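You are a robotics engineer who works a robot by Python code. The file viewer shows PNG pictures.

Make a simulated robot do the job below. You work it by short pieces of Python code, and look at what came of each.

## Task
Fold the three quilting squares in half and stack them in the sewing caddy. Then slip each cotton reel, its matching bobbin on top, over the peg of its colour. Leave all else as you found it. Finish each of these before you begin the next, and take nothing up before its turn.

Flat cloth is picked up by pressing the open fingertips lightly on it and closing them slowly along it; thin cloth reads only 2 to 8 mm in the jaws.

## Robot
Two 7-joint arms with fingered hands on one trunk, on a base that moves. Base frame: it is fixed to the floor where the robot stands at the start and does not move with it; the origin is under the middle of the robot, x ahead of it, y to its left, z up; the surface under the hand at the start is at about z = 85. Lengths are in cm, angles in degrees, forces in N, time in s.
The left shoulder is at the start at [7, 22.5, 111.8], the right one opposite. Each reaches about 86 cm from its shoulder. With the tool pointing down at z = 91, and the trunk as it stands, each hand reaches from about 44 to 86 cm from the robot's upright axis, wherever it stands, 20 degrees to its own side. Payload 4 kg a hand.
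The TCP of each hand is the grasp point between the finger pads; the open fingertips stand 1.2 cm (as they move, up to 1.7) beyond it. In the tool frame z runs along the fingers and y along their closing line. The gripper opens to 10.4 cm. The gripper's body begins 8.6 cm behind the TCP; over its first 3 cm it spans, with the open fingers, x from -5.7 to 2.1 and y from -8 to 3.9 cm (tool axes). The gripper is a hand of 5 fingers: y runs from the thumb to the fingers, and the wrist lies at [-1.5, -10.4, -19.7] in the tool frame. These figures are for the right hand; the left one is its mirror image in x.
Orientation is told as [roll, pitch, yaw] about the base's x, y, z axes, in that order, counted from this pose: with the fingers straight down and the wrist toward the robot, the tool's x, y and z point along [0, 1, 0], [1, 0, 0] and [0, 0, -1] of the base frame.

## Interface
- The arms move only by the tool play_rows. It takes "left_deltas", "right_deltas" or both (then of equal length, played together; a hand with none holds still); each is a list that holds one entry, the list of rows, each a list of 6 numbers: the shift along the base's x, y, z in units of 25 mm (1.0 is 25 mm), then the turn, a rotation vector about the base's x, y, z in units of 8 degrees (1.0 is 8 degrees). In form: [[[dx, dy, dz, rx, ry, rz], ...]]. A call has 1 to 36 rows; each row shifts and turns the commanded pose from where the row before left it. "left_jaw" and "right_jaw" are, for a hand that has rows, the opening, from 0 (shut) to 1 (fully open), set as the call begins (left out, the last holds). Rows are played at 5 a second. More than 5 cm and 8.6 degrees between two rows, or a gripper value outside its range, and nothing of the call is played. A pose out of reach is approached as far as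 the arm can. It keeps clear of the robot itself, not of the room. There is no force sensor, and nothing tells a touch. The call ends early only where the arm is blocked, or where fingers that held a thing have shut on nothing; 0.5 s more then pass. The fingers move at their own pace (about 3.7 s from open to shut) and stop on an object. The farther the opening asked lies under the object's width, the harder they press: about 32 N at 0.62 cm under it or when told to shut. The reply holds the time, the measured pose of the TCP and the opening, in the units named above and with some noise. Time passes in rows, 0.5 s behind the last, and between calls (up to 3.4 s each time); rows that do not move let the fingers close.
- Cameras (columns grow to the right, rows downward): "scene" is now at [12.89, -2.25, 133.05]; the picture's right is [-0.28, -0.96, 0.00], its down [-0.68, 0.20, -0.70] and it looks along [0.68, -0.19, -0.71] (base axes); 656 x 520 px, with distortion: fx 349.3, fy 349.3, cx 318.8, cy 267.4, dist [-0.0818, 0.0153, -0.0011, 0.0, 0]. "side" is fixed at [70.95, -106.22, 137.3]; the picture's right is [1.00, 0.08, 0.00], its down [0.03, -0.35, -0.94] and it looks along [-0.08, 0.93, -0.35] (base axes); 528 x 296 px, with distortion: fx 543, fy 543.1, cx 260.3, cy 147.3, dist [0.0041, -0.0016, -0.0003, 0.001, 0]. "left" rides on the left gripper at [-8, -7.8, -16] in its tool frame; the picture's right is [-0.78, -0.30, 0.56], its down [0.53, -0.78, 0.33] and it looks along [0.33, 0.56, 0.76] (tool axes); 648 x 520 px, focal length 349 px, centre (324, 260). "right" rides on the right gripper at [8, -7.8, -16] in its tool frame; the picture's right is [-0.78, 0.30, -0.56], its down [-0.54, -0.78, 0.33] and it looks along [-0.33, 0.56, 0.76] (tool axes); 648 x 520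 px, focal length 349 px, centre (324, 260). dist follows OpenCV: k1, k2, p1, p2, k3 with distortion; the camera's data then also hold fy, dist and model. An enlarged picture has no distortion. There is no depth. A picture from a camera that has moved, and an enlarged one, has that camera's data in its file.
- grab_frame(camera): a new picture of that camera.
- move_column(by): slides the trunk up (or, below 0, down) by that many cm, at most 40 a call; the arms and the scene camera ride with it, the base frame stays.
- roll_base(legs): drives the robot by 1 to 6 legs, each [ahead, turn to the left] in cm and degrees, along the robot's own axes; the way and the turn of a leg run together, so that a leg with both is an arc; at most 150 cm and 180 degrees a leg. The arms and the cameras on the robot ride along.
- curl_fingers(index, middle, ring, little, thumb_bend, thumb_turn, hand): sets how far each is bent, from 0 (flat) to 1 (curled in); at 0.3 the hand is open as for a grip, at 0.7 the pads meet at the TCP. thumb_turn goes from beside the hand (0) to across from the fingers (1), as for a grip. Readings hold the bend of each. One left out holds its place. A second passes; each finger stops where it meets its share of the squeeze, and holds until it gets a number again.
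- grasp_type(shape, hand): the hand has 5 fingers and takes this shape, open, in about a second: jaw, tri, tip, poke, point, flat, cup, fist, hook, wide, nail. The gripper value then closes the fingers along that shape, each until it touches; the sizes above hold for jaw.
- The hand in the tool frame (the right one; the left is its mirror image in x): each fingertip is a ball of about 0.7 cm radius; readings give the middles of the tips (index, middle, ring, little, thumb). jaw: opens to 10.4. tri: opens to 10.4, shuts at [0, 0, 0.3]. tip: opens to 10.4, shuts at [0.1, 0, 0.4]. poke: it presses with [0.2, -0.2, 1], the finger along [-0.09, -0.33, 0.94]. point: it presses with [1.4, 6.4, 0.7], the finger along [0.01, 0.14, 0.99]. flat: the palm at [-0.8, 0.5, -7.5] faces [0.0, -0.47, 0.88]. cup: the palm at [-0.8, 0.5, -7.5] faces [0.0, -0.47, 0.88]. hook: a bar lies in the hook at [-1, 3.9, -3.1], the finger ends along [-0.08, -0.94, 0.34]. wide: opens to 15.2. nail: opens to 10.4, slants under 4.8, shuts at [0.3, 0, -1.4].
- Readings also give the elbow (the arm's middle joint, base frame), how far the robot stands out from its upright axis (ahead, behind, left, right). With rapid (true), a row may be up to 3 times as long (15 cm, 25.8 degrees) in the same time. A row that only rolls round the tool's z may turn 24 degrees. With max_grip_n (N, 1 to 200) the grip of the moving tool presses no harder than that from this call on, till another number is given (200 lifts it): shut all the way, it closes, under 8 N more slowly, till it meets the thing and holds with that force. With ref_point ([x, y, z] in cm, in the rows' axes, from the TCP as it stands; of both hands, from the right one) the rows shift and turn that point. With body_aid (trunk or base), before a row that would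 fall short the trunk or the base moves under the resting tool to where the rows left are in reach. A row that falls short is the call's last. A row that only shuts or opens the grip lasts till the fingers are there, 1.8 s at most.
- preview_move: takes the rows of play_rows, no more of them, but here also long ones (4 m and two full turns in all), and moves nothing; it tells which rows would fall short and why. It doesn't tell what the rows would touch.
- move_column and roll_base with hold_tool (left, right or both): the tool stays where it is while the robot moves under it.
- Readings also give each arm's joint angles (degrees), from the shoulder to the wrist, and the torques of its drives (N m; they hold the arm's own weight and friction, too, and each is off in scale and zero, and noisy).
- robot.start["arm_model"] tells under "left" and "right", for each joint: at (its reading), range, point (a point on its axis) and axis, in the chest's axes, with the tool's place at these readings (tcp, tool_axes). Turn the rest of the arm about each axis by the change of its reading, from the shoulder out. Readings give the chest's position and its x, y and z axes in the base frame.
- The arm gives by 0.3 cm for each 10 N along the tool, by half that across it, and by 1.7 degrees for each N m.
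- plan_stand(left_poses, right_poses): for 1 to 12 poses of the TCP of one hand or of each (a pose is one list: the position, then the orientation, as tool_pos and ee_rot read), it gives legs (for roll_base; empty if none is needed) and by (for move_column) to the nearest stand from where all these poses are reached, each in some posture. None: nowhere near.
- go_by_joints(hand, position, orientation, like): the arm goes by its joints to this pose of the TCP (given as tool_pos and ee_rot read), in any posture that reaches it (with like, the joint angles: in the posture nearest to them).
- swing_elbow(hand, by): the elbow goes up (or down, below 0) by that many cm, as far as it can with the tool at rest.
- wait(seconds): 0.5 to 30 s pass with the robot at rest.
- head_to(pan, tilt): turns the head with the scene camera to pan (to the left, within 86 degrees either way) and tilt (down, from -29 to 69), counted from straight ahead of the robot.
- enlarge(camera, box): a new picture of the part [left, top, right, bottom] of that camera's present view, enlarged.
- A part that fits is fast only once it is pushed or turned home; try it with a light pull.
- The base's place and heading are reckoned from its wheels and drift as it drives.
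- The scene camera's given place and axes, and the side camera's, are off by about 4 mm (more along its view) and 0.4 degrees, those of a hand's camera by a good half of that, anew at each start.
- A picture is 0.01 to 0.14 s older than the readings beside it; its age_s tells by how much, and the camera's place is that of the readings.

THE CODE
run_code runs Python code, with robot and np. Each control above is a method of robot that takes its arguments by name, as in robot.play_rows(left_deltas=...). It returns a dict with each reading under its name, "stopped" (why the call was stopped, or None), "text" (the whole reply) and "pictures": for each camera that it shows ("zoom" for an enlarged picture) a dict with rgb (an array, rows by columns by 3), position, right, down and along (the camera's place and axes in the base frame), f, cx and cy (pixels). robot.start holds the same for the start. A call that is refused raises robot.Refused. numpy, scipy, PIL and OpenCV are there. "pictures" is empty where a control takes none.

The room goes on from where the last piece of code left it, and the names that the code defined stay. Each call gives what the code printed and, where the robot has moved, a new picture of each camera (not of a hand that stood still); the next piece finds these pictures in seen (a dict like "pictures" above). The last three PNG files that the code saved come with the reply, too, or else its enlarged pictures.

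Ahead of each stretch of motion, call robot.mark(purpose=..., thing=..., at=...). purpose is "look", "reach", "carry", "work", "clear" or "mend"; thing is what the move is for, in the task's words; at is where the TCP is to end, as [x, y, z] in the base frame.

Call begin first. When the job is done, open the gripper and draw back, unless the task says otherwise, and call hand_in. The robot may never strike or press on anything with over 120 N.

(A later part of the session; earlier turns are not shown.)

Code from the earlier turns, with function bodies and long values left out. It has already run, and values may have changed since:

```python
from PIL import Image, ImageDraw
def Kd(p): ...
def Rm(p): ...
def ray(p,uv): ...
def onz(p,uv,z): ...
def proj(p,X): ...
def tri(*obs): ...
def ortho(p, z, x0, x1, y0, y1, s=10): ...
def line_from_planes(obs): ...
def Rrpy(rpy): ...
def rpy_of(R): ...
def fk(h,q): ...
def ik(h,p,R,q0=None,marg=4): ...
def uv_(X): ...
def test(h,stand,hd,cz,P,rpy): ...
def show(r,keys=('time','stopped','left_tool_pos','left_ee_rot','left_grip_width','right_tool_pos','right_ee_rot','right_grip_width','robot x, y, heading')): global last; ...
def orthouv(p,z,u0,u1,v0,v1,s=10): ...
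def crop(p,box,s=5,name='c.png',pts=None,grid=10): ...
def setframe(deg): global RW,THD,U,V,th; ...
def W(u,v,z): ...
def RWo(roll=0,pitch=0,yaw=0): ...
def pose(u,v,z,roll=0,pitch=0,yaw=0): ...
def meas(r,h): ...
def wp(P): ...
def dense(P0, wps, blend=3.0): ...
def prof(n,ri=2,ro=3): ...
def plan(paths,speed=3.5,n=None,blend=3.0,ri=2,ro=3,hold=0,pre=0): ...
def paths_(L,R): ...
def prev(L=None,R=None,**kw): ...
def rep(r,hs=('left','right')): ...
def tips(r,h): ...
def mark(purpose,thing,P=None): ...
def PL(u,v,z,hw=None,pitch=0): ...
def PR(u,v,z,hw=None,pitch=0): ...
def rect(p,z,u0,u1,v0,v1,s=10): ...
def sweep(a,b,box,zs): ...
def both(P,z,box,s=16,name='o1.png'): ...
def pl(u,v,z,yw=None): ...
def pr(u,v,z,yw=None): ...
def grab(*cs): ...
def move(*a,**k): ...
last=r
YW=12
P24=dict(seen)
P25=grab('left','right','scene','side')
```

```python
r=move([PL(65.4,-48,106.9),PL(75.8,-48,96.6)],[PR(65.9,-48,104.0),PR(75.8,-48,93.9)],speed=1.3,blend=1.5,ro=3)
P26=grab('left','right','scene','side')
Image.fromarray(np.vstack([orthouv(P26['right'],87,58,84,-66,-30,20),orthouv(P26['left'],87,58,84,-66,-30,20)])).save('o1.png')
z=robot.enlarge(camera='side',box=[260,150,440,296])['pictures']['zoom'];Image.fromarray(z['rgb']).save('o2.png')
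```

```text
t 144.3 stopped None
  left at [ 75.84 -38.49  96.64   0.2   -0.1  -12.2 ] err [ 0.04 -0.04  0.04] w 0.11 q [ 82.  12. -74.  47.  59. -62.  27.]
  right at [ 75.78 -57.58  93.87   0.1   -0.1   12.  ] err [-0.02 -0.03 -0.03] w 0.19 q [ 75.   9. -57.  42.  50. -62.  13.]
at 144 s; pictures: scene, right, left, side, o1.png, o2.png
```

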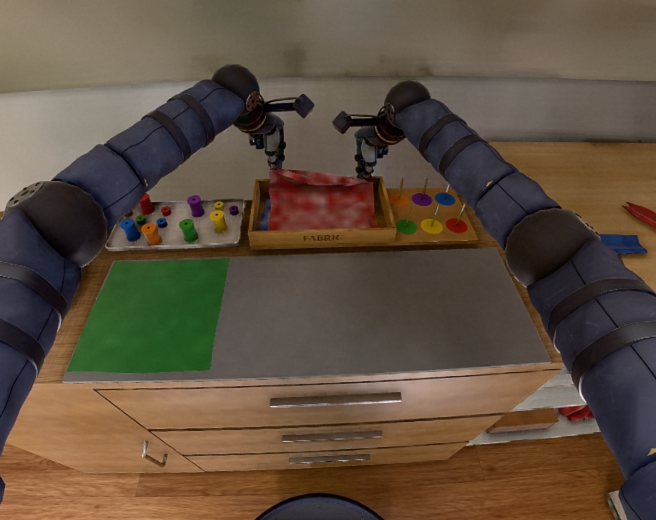

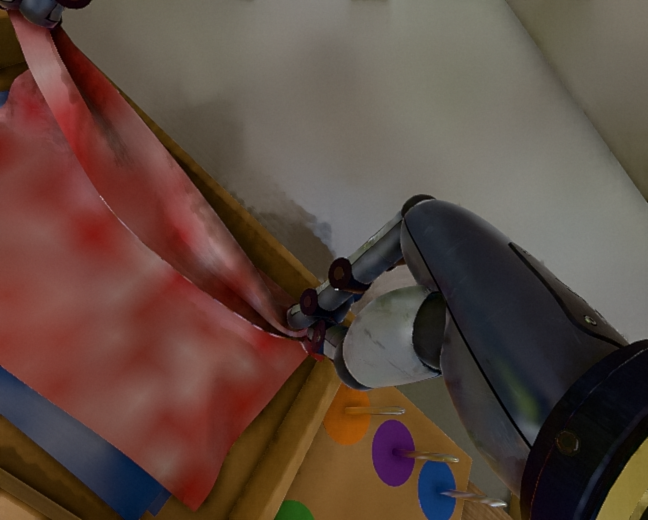

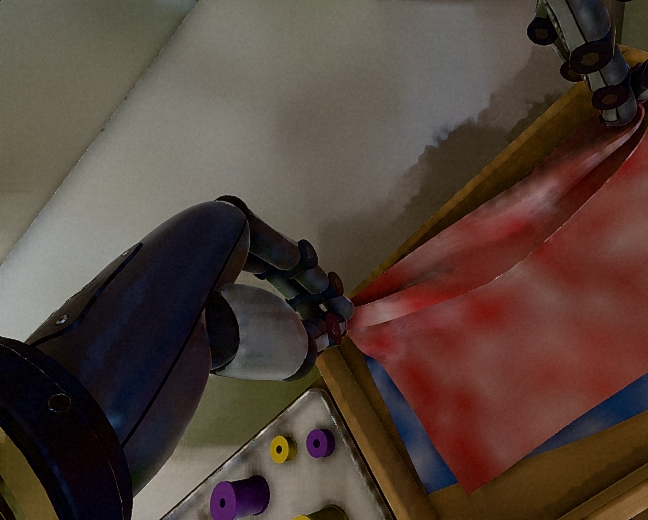

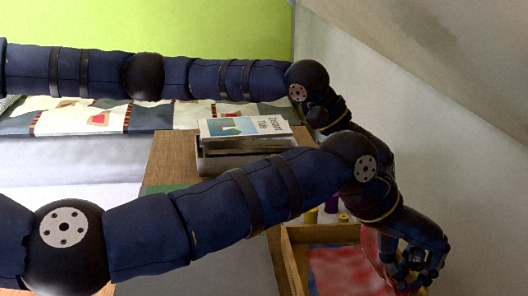

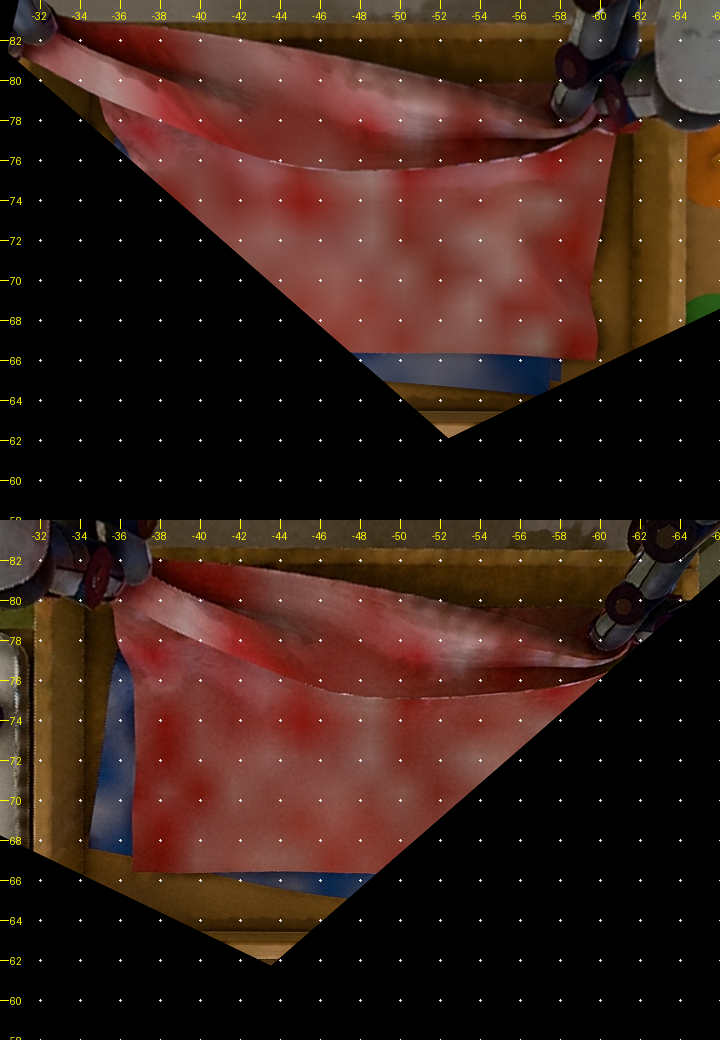

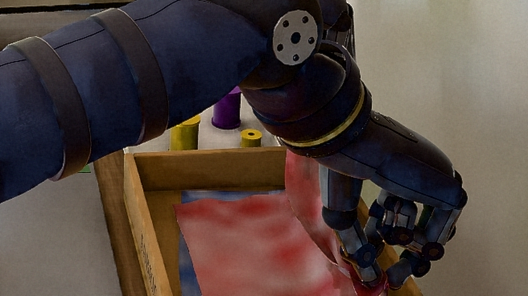

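```python
r=move([PL(75.6,-48,95.2),PL(72.5,-48,93.2),PL(70.3,-48,89.6)],[PR(75.6,-48,92.8),PR(74.0,-48,91.6),PR(72.8,-48,89.6)],speed=1.2,blend=2,ro=2)
mark('clear','red quilting square',PR(71,-48,93))
r=move(PL(69.6,-48,89.6),PR(71.6,-48,89.6),n=6,ri=0,ro=0,lj=0.3,rj=0.4)
r=move(PL(69.8,-48,94),PR(71.3,-48,94),n=4)
P27=grab('left','right','scene','side')
Image.fromarray(np.vstack([orthouv(P27['right'],87.3,58,84,-66,-30,20),orthouv(P27['left'],87.3,58,84,-66,-30,20)])).save('o1.png')
z=robot.enlarge(camera='side',box=[260,180,440,296])['pictures']['zoom'];Image.fromarray(z['rgb']).save('o2.png')
z=robot.enlarge(camera='scene',box=[240,160,410,260])['pictures']['zoom'];Image.fromarray(z['rgb']).save('o3.png')
```

```text
t 146.7 stopped None
  left at [ 70.33 -38.45  89.66   0.2   -0.1  -12.1 ] err [0.03 0.   0.06] w 0.11 q [ 74.  21. -76.  67.  50. -61.  41.]
  right at [ 72.76 -57.57  89.59   0.    -0.2   12.  ] err [-0.04 -0.02 -0.01] w 0.19 q [ 68.  15. -60.  55.  47. -61.  20.]
t 148.4 stopped None
  left at [ 69.65 -38.5   89.67   0.2   -0.2  -12.1 ] err [ 0.05 -0.05  0.07] w 2.97 q [ 74.  22. -76.  69.  49. -62.  42.]
  right at [ 71.57 -57.53  89.55  -0.    -0.1   12.  ] err [-0.03  0.02 -0.05] w 4.1 q [ 67.  17. -60.  60.  46. -63.  23.]
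t 149.6 stopped None
  left at [ 69.88 -38.44  94.12   0.2   -0.2  -12.1 ] err [0.08 0.01 0.12] w 2.97 q [ 78.  22. -76.  70.  53. -66.  41.]
  right at [ 71.25 -57.62  93.98   0.1   -0.2   12.  ] err [-0.05 -0.07 -0.02] w 4.1 q [ 70.  18. -58.  63.  47. -68.  23.]
at 150 s; pictures: scene, right, left, side, o1.png, o2.png, o3.png
```

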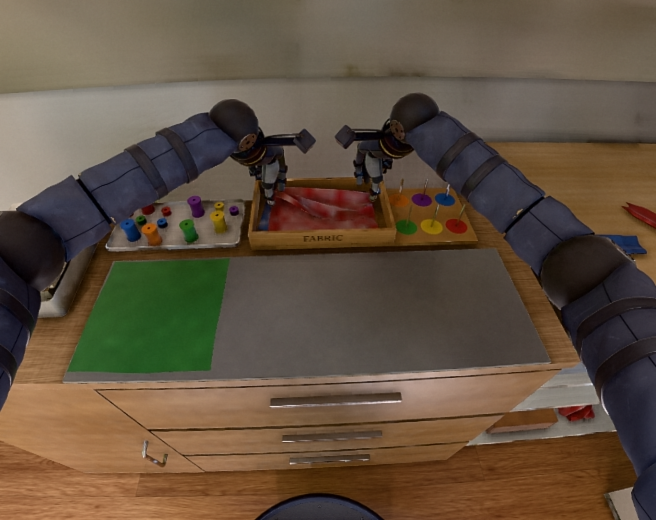

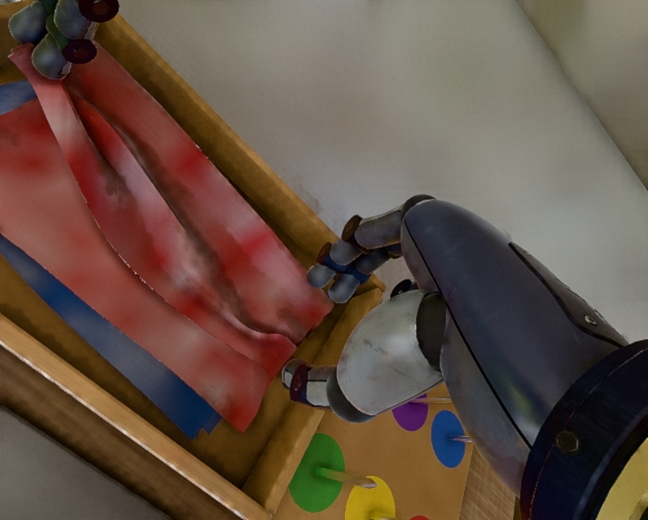

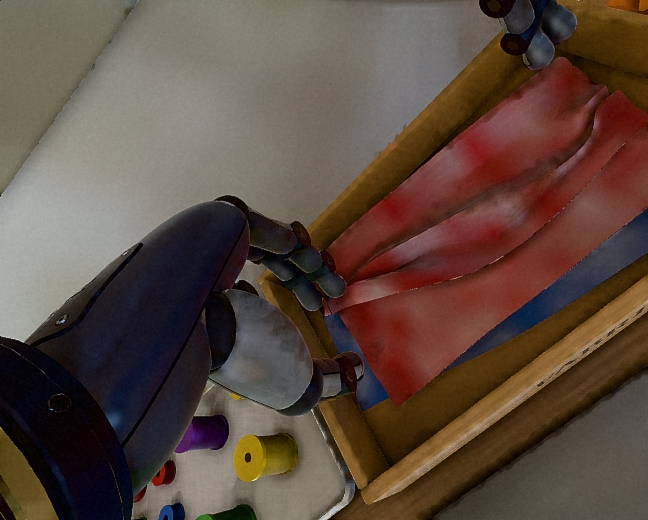

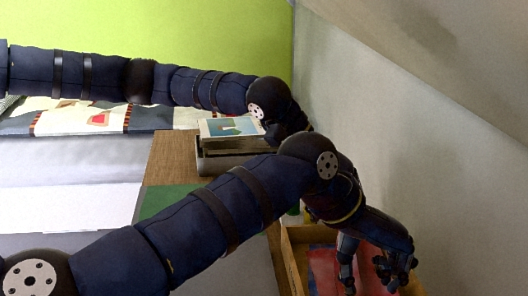

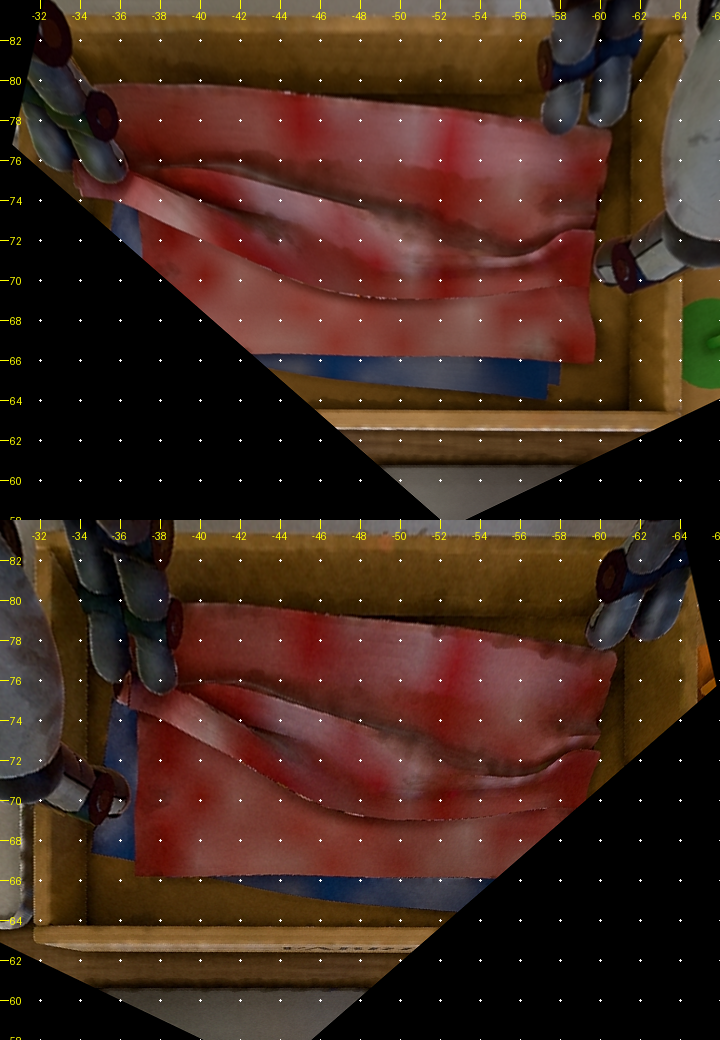

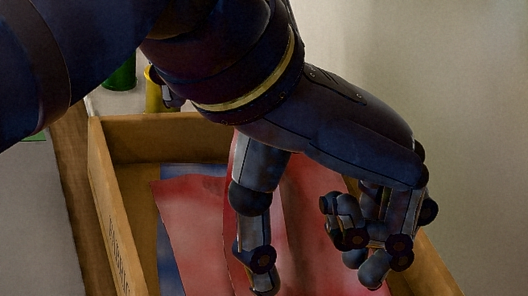

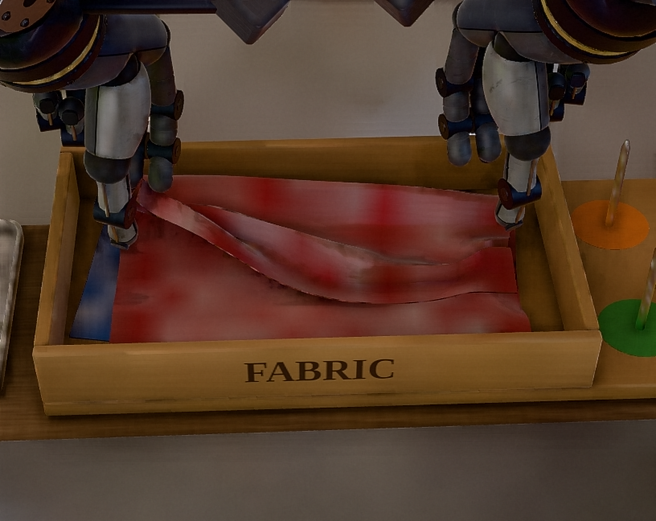

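```python
X,e=tri((P27['left'],(325,316)),(P27['right'],(9,56)));print(uv_(X),e);print(tips(last,'left'))
z=robot.enlarge(camera='right',box=[0,0,140,140])
z=robot.enlarge(camera='left',box=[290,230,420,350])
z=robot.enlarge(camera='scene',box=[250,165,320,225])
```

```text
[ 71.72 -37.78  92.19] [0.11, 0.11]
[[ 71.87 -39.69  93.74]
 [ 72.28 -38.07  93.7 ]
 [ 69.72 -35.88  99.58]
 [ 69.91 -34.66 100.34]
 [ 67.54 -37.95  93.76]]
at 150 s; pictures: 192_zoom.png, 193_zoom.png, 194_zoom.png
```

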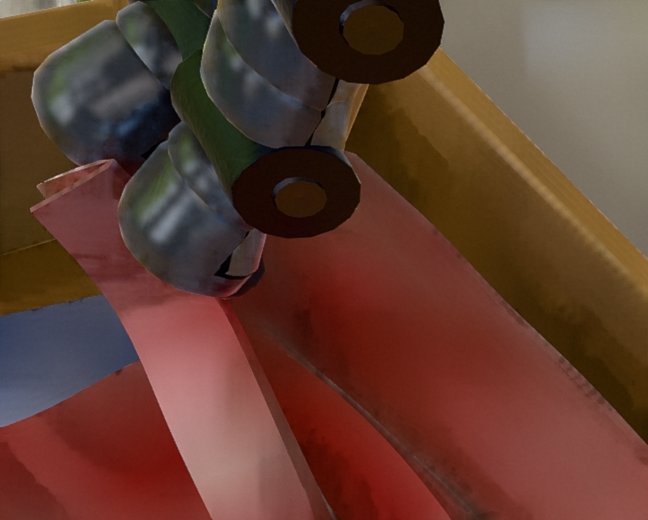

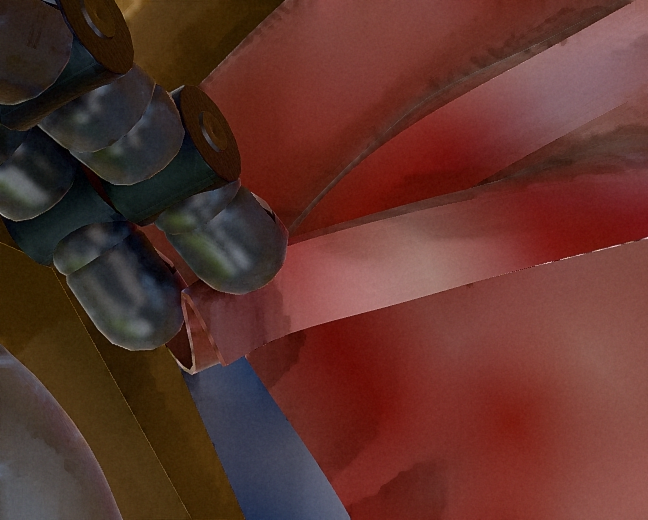

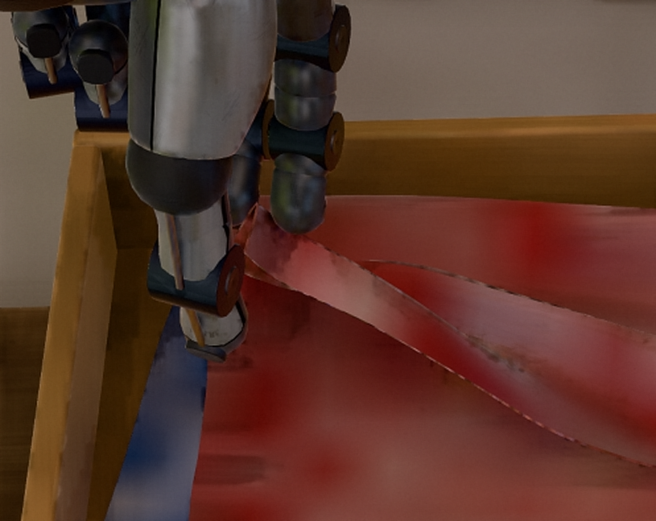

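```python
mark('work','red quilting square',PR(71,-47.6,88.8))
r=move([PL(67.3,-48,93),PL(66.8,-48,90.9)],[PR(72.9,-47.6,92),PR(72.9,-47.6,88.8)],n=6,blend=1.5,ri=1,ro=3)
print(tips(r,'left'),tips(r,'right'))
def caddy_views(z=87.3):
    P=grab('left','right','scene','side')
    Image.fromarray(np.vstack([orthouv(P['right'],z,58,84,-66,-30,20),orthouv(P['left'],z,58,84,-66,-30,20)])).save('o1.png')
    q=robot.enlarge(camera='scene',box=[240,160,410,260])['pictures']['zoom'];Image.fromarray(q['rgb']).save('o2.png')
    return P
P28=caddy_views()
```

```text
t 151.3 stopped None
  left at [ 66.9  -38.42  90.91   0.2   -0.2  -12.1 ] err [0.1  0.03 0.01] w 2.97 q [ 74.  25. -77.  79.  48. -66.  47.]
  right at [ 72.87 -57.13  88.78   0.1   -0.1   12.  ] err [-0.03  0.02 -0.02] w 4.1 q [ 68.  14. -59.  54.  46. -60.  20.]
[[ 68.9  -39.67  90.53]
 [ 69.31 -38.05  90.49]
 [ 66.75 -35.86  96.37]
 [ 66.93 -34.64  97.13]
 [ 64.56 -37.94  90.55]] [[ 75.48 -55.77  88.44]
 [ 75.81 -57.39  88.43]
 [ 72.78 -59.79  94.36]
 [ 72.89 -60.93  94.96]
 [ 69.98 -57.78  88.47]]
at 151 s; pictures: scene, right, left, side, o1.png, o2.png
```

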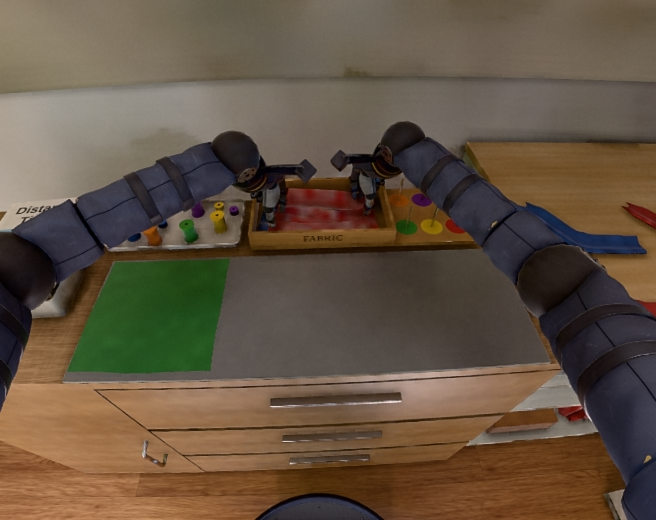

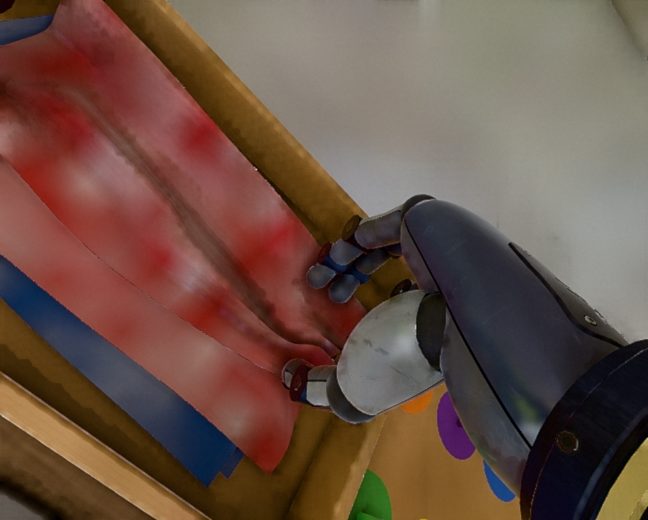

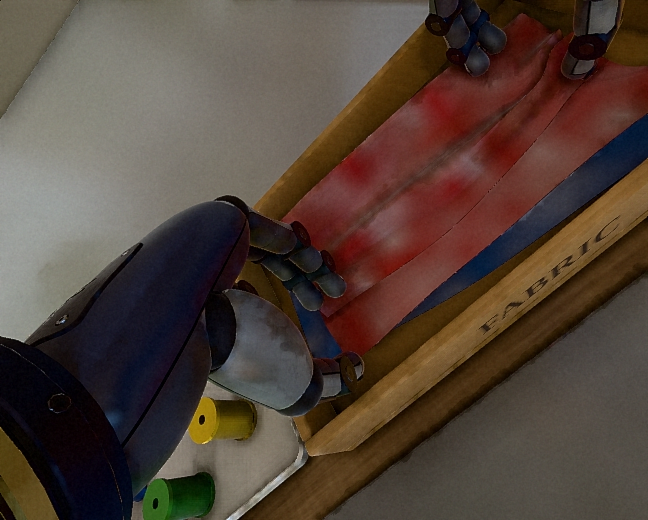

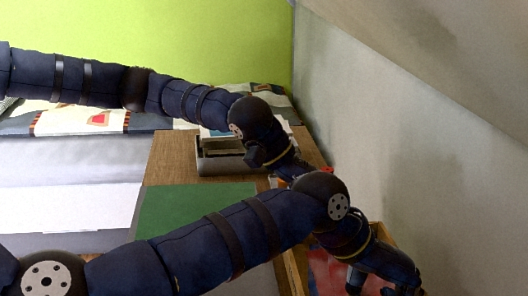

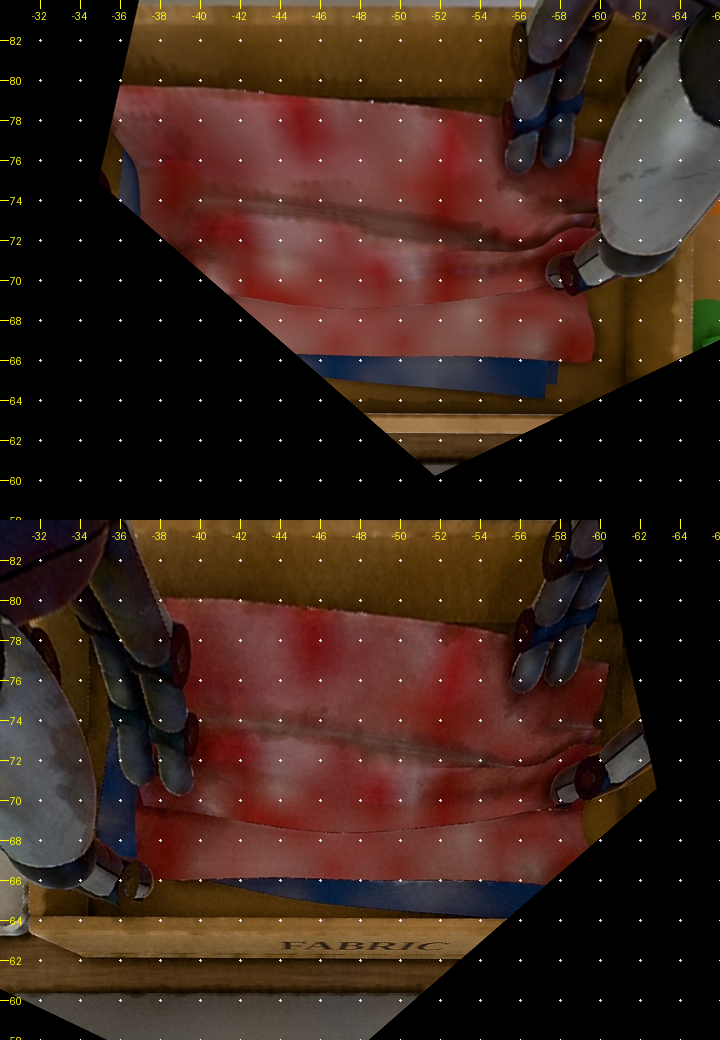

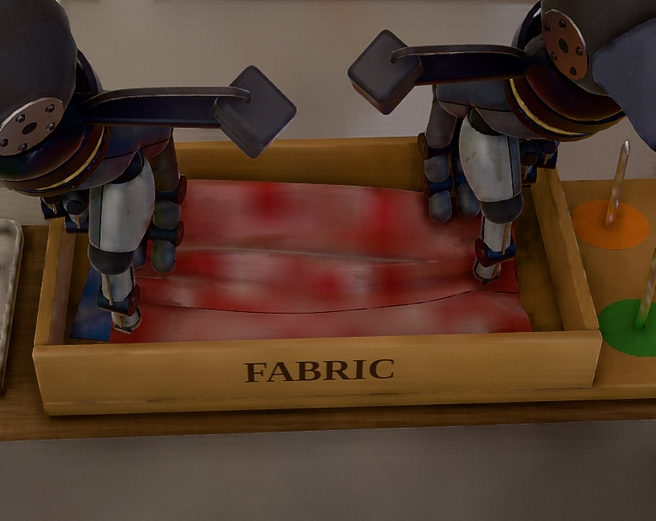

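```python
def bytip(h,i,u,v,z,pitch=0,yaw=None,roll=0):
    yaw=(-YW if h=='left' else YW) if yaw is None else yaw
    R=RWo(roll,pitch,yaw);t=np.array(last[h+'_fingertips'][i]);return (W(u,v,z)-R@t,R)
r=move([bytip('left',4,70.9,-39,90.3,-10),bytip('left',4,70.9,-39,87.95,-10)],[bytip('right',4,70.6,-57.5,89.3,-10),bytip('right',4,70.6,-57.5,87.85,-10)],n=7,blend=1.2,ri=1,ro=3)
print(tips(r,'left'),tips(r,'right'))
```

```text
t 153.2 stopped None
  left at [ 73.23 -39.46  88.74   0.1  -10.1  -12.3 ] err [ 0.08 -0.    0.03] w 2.97 q [ 72.  20. -78.  66.  40. -51.  47.]
  right at [ 73.38 -56.93  88.63  -0.2  -10.    12.  ] err [-0.03 -0.06 -0.03] w 4.1 q [ 64.  18. -61.  63.  38. -52.  28.]
[[ 75.25 -40.73  88.75]
 [ 75.67 -39.11  88.72]
 [ 72.18 -36.69  93.99]
 [ 72.24 -35.45  94.73]
 [ 70.99 -38.99  87.98]] [[ 76.   -55.57  88.77]
 [ 76.33 -57.18  88.78]
 [ 72.35 -59.76  94.03]
 [ 72.36 -60.92  94.61]
 [ 70.57 -57.56  87.82]]
at 153 s; pictures: scene, right, left, side
```

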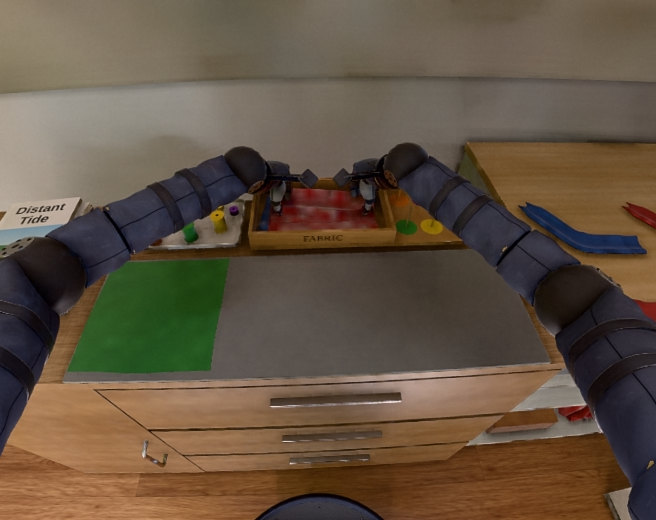

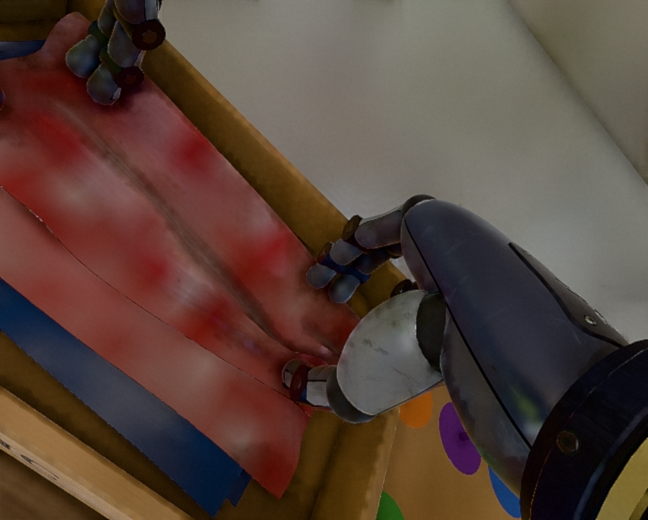

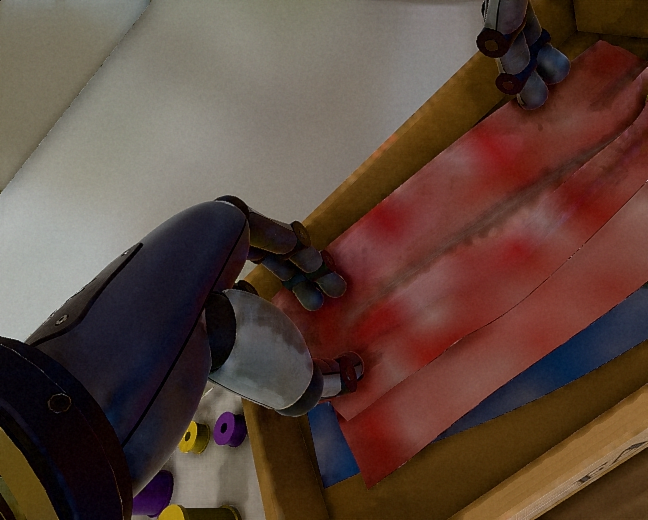

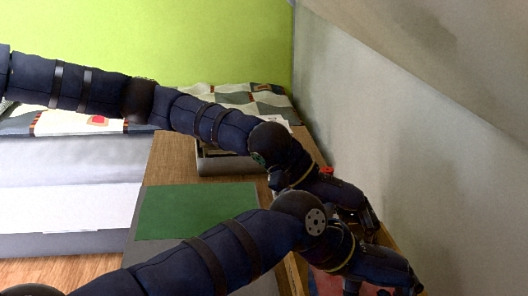

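```python
r=move(bytip('left',4,70.9,-39,87.5,-10),bytip('right',4,70.6,-57.5,87.45,-10),n=2,ri=0,ro=1)
print(tips(r,'left')[4],tips(r,'right')[4])
```

```text
t 154.1 stopped None
  left at [ 73.16 -39.43  88.3    0.1  -10.1  -12.3 ] err [0.02 0.03 0.04] w 2.97 q [ 71.  20. -78.  66.  39. -50.  47.]
  right at [ 73.33 -56.92  88.34  -0.2  -10.    12.  ] err [-0.07 -0.05  0.08] w 4.05 q [ 63.  18. -61.  63.  38. -52.  28.]
[ 70.92 -38.96  87.54] [ 70.53 -57.55  87.53]
at 154 s; pictures: scene, left, side
```

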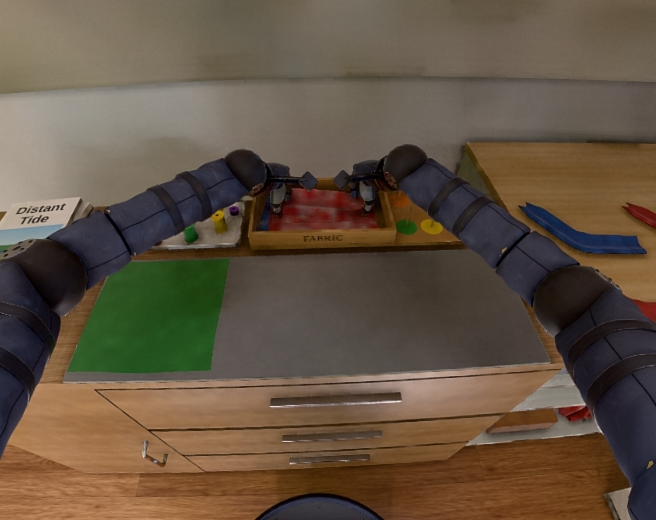

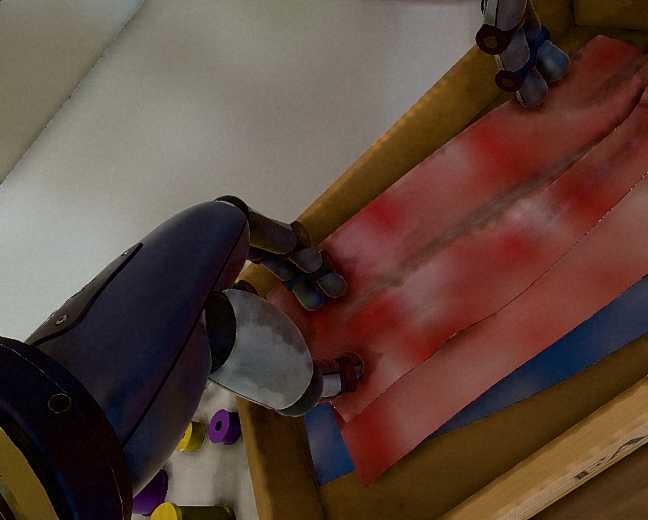

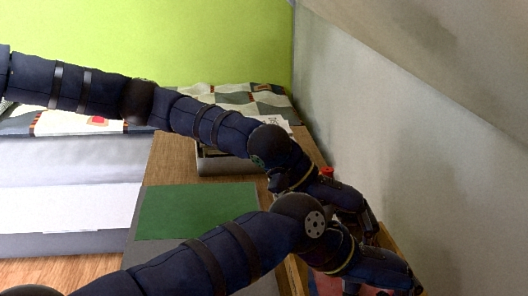

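```python
r=move([bytip('left',4,70.8,-39,87.42,-10),bytip('left',4,68.9,-38.9,87.42,-10)],bytip('right',4,68.6,-57.5,87.43,-10),n=5,blend=0.1,ri=1,ro=0)
P29=caddy_views()
```

```text
t 155.5 stopped None
  left at [ 71.17 -39.34  88.26   0.1  -10.2  -12.2 ] err [0.02 0.01 0.08] w 2.97 q [ 70.  23. -78.  72.  37. -53.  50.]
  right at [ 71.38 -56.92  88.33  -0.2  -10.    11.9 ] err [-0.03 -0.05  0.09] w 4.05 q [ 61.  21. -60.  70.  36. -54.  31.]
at 156 s; pictures: scene, right, left, side, o1.png, o2.png
```

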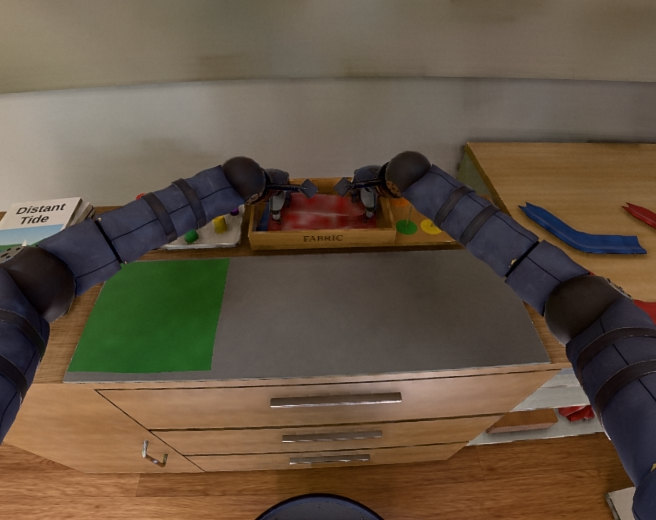

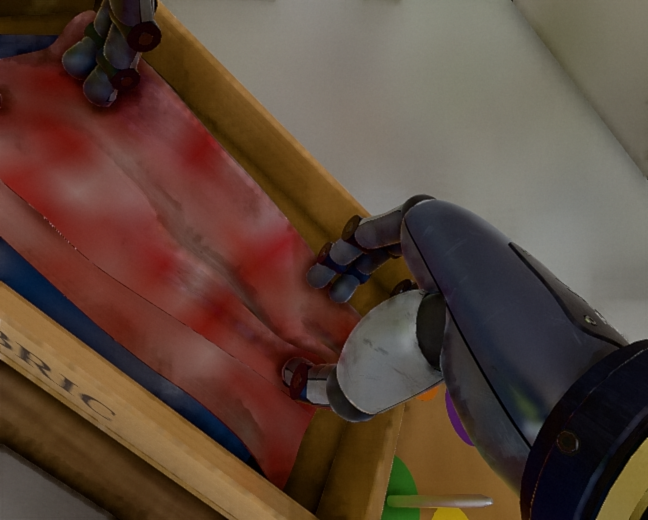

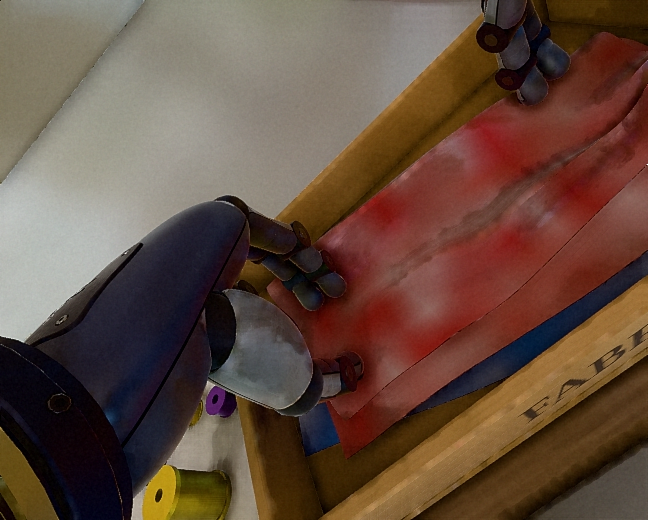

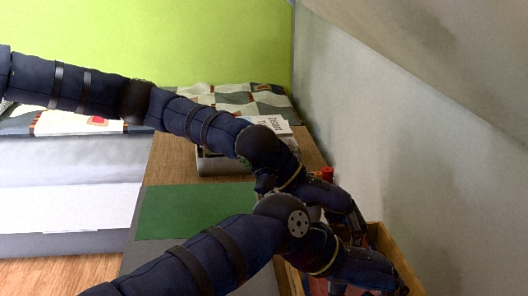

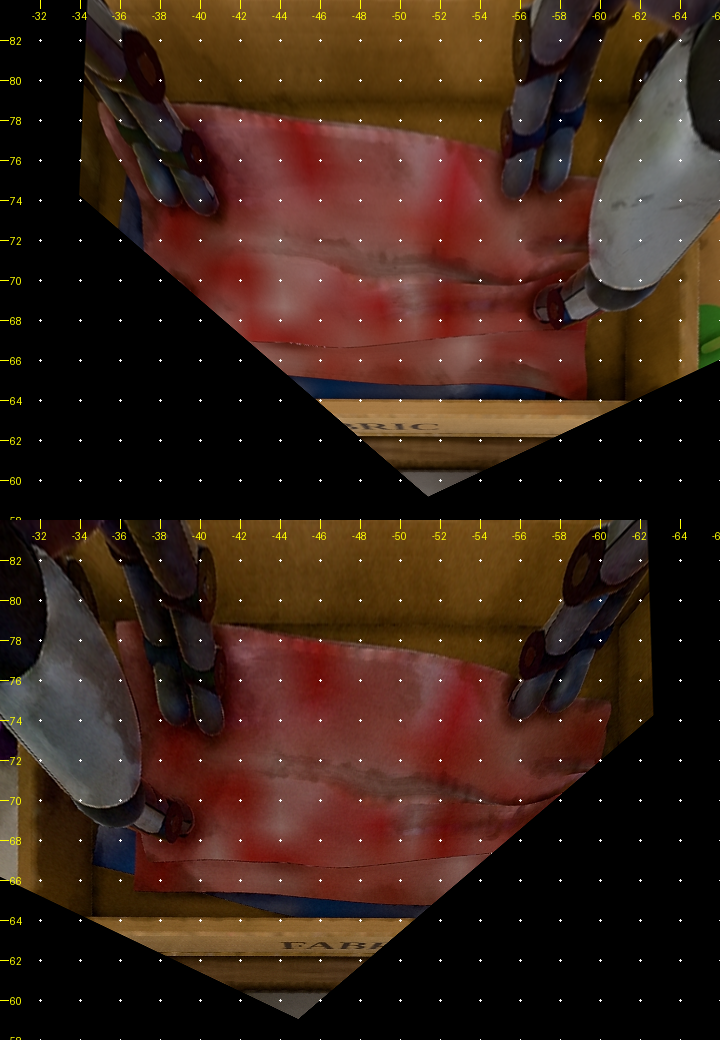

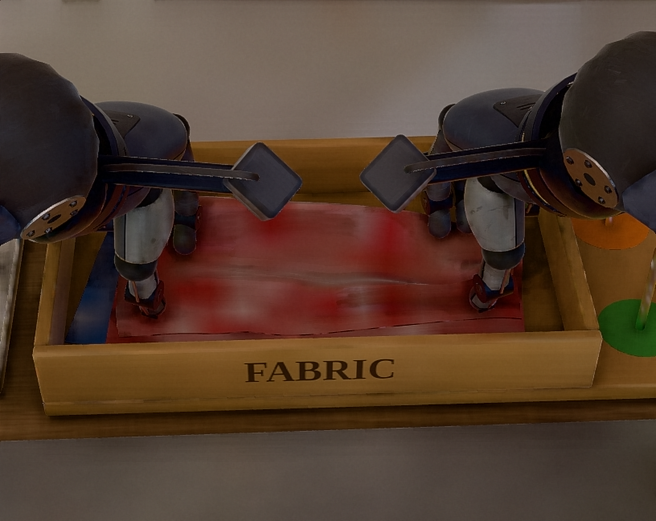

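```python
z=robot.enlarge(camera='right',box=[200,250,380,420])
z=robot.enlarge(camera='left',box=[520,20,648,240])
z=robot.enlarge(camera='scene',box=[335,185,400,240])
```

```text
at 156 s; pictures: 213_zoom.png, 214_zoom.png, 215_zoom.png
```

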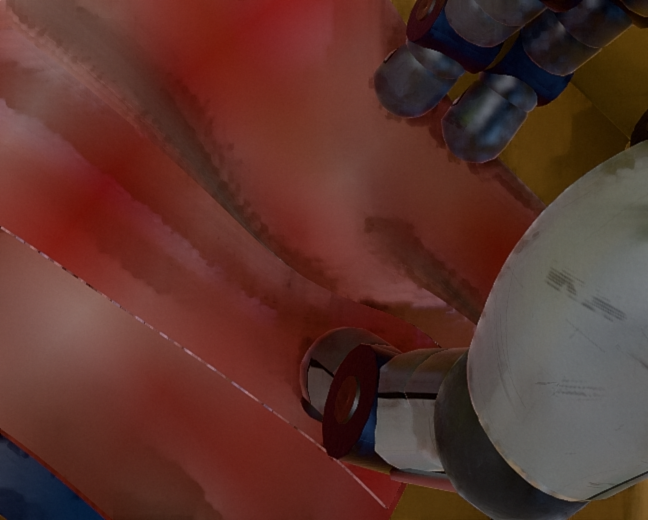

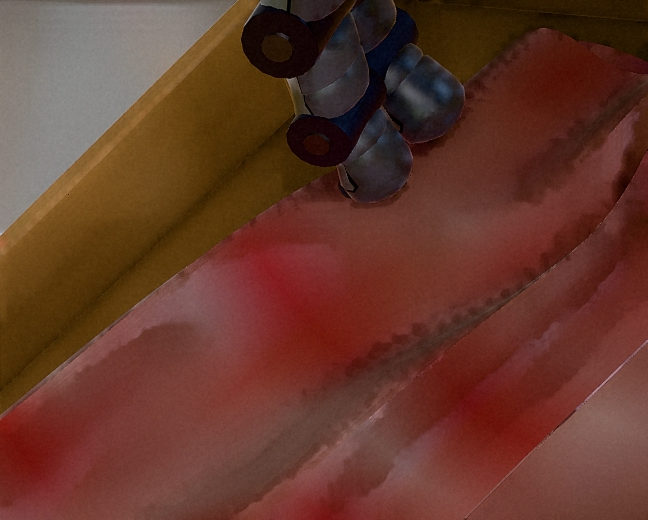

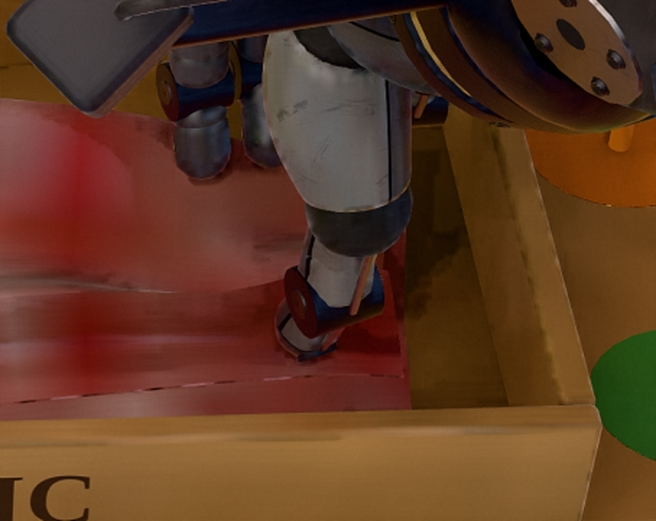

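```python
print(last['right_bend'])
r=move(bytip('left',4,67.4,-38.8,87.44,-10),bytip('right',4,68.6,-57.5,87.32,-1),n=5,ri=1,ro=1)
print(tips(r,'right'))
r=robot.curl_fingers(thumb_bend=0.42,hand='right');last=r;print(r['stopped'],r['right_bend']);print(tips(r,'right'));rep(r)
P30=caddy_views()
```

```text
[0.54, 0.54, 0.95, 0.96, 0.54, 1.0]
t 157.0 stopped None
  left at [ 69.64 -39.28  88.28   0.   -10.2  -12.3 ] err [-0.   -0.02  0.08] w 2.97 q [ 69.  25. -78.  77.  35. -55.  53.]
  right at [ 71.42 -56.83  87.84  -0.1   -0.7   11.9 ] err [-0.08  0.03  0.17] w 4.13 q [ 66.  16. -60.  59.  44. -61.  24.]
[[ 74.03 -55.47  87.52]
 [ 74.36 -57.09  87.53]
 [ 71.26 -59.47  93.43]
 [ 71.36 -60.62  94.03]
 [ 68.52 -57.47  87.5 ]]
None [0.54, 0.54, 0.95, 0.96, 0.44, 1.0]
[[ 74.03 -55.48  87.44]
 [ 74.36 -57.1   87.45]
 [ 71.27 -59.49  93.35]
 [ 71.37 -60.63  93.95]
 [ 67.33 -57.85  87.43]]
t 158.0 stopped None
  left at [ 69.67 -39.25  88.25   0.1  -10.2  -12.3 ] err [0.02 0.01 0.05] w 3.0 q [ 69.  25. -78.  77.  35. -55.  53.]
  right at [ 71.42 -56.84  87.76  -0.1   -0.7   11.9 ] err [-0.07  0.02  0.09] w 5.62 q [ 66.  16. -61.  59.  44. -61.  24.]
at 158 s; pictures: scene, right, left, side, o1.png, o2.png
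```

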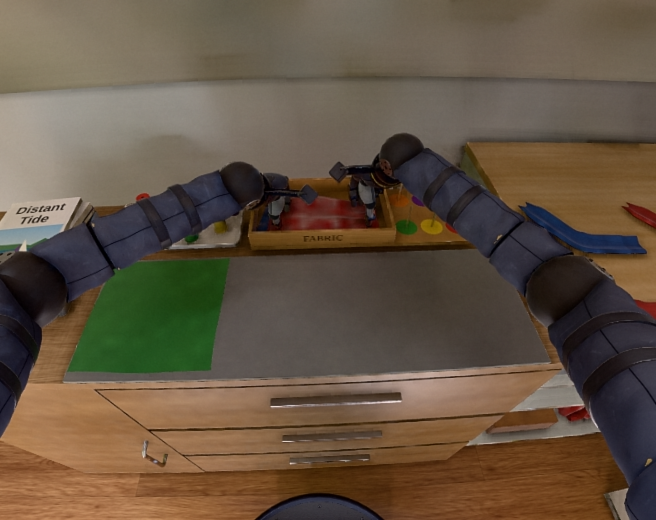

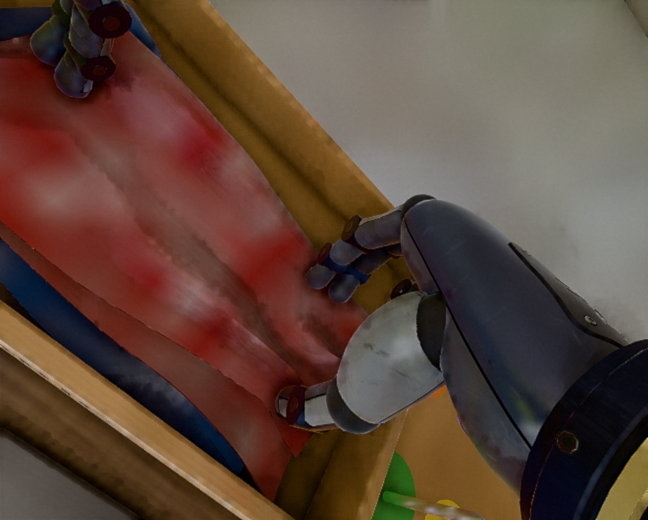

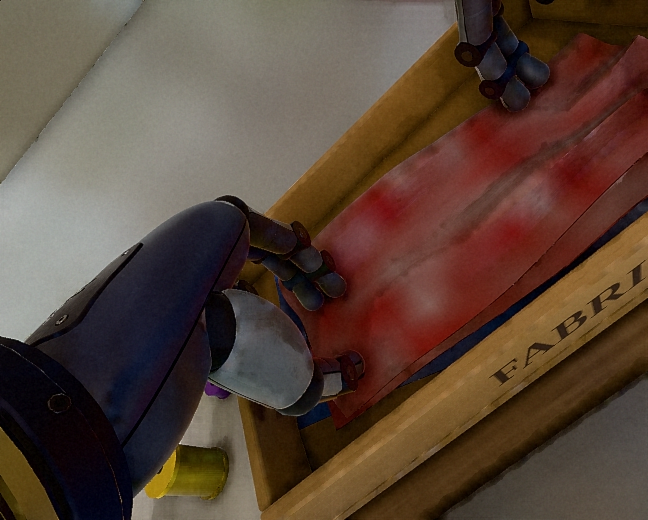

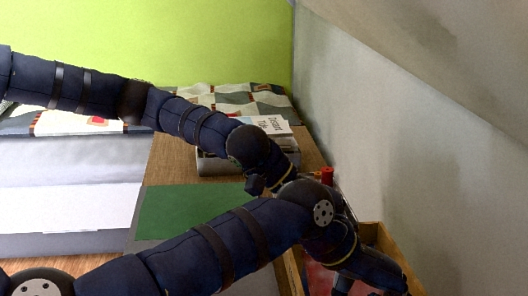

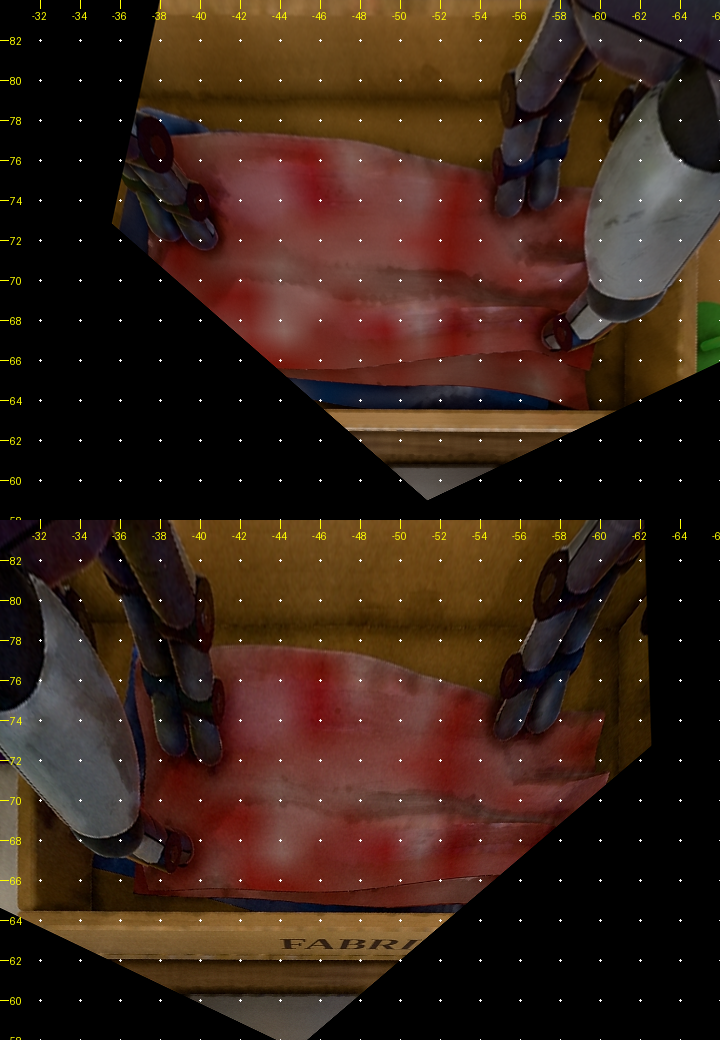

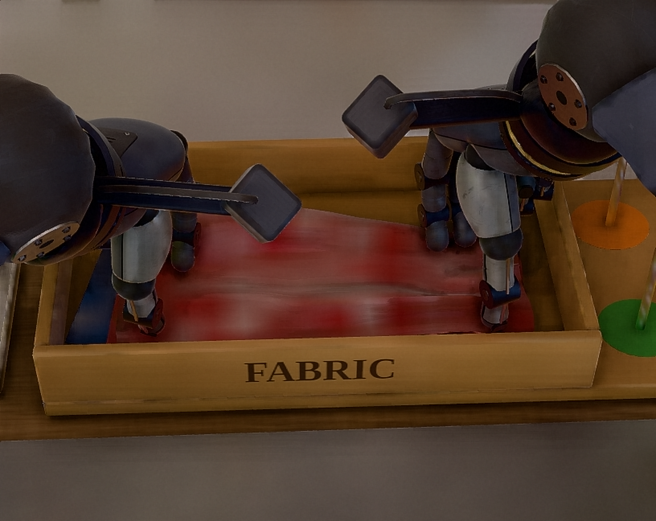

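```python
r=robot.curl_fingers(thumb_bend=0.27,hand='right');last=r;print(r['stopped'],r['right_bend']);print(tips(r,'right'));rep(r)
P31=caddy_views()
```

```text
None [0.54, 0.54, 0.95, 0.96, 0.33, 1.0]
[[ 74.02 -55.52  87.38]
 [ 74.35 -57.13  87.39]
 [ 71.25 -59.52  93.29]
 [ 71.35 -60.67  93.89]
 [ 65.69 -58.66  87.51]]
t 158.9 stopped None
  left at [ 69.66 -39.28  88.25   0.1  -10.1  -12.3 ] err [ 0.02 -0.02  0.05] w 3.0 q [ 69.  25. -78.  77.  35. -55.  53.]
  right at [ 71.41 -56.87  87.7   -0.1   -0.7   11.9 ] err [-0.09 -0.02  0.03] w 7.34 q [ 66.  16. -61.  60.  44. -60.  24.]
at 159 s; pictures: scene, right, side, o1.png, o2.png
```

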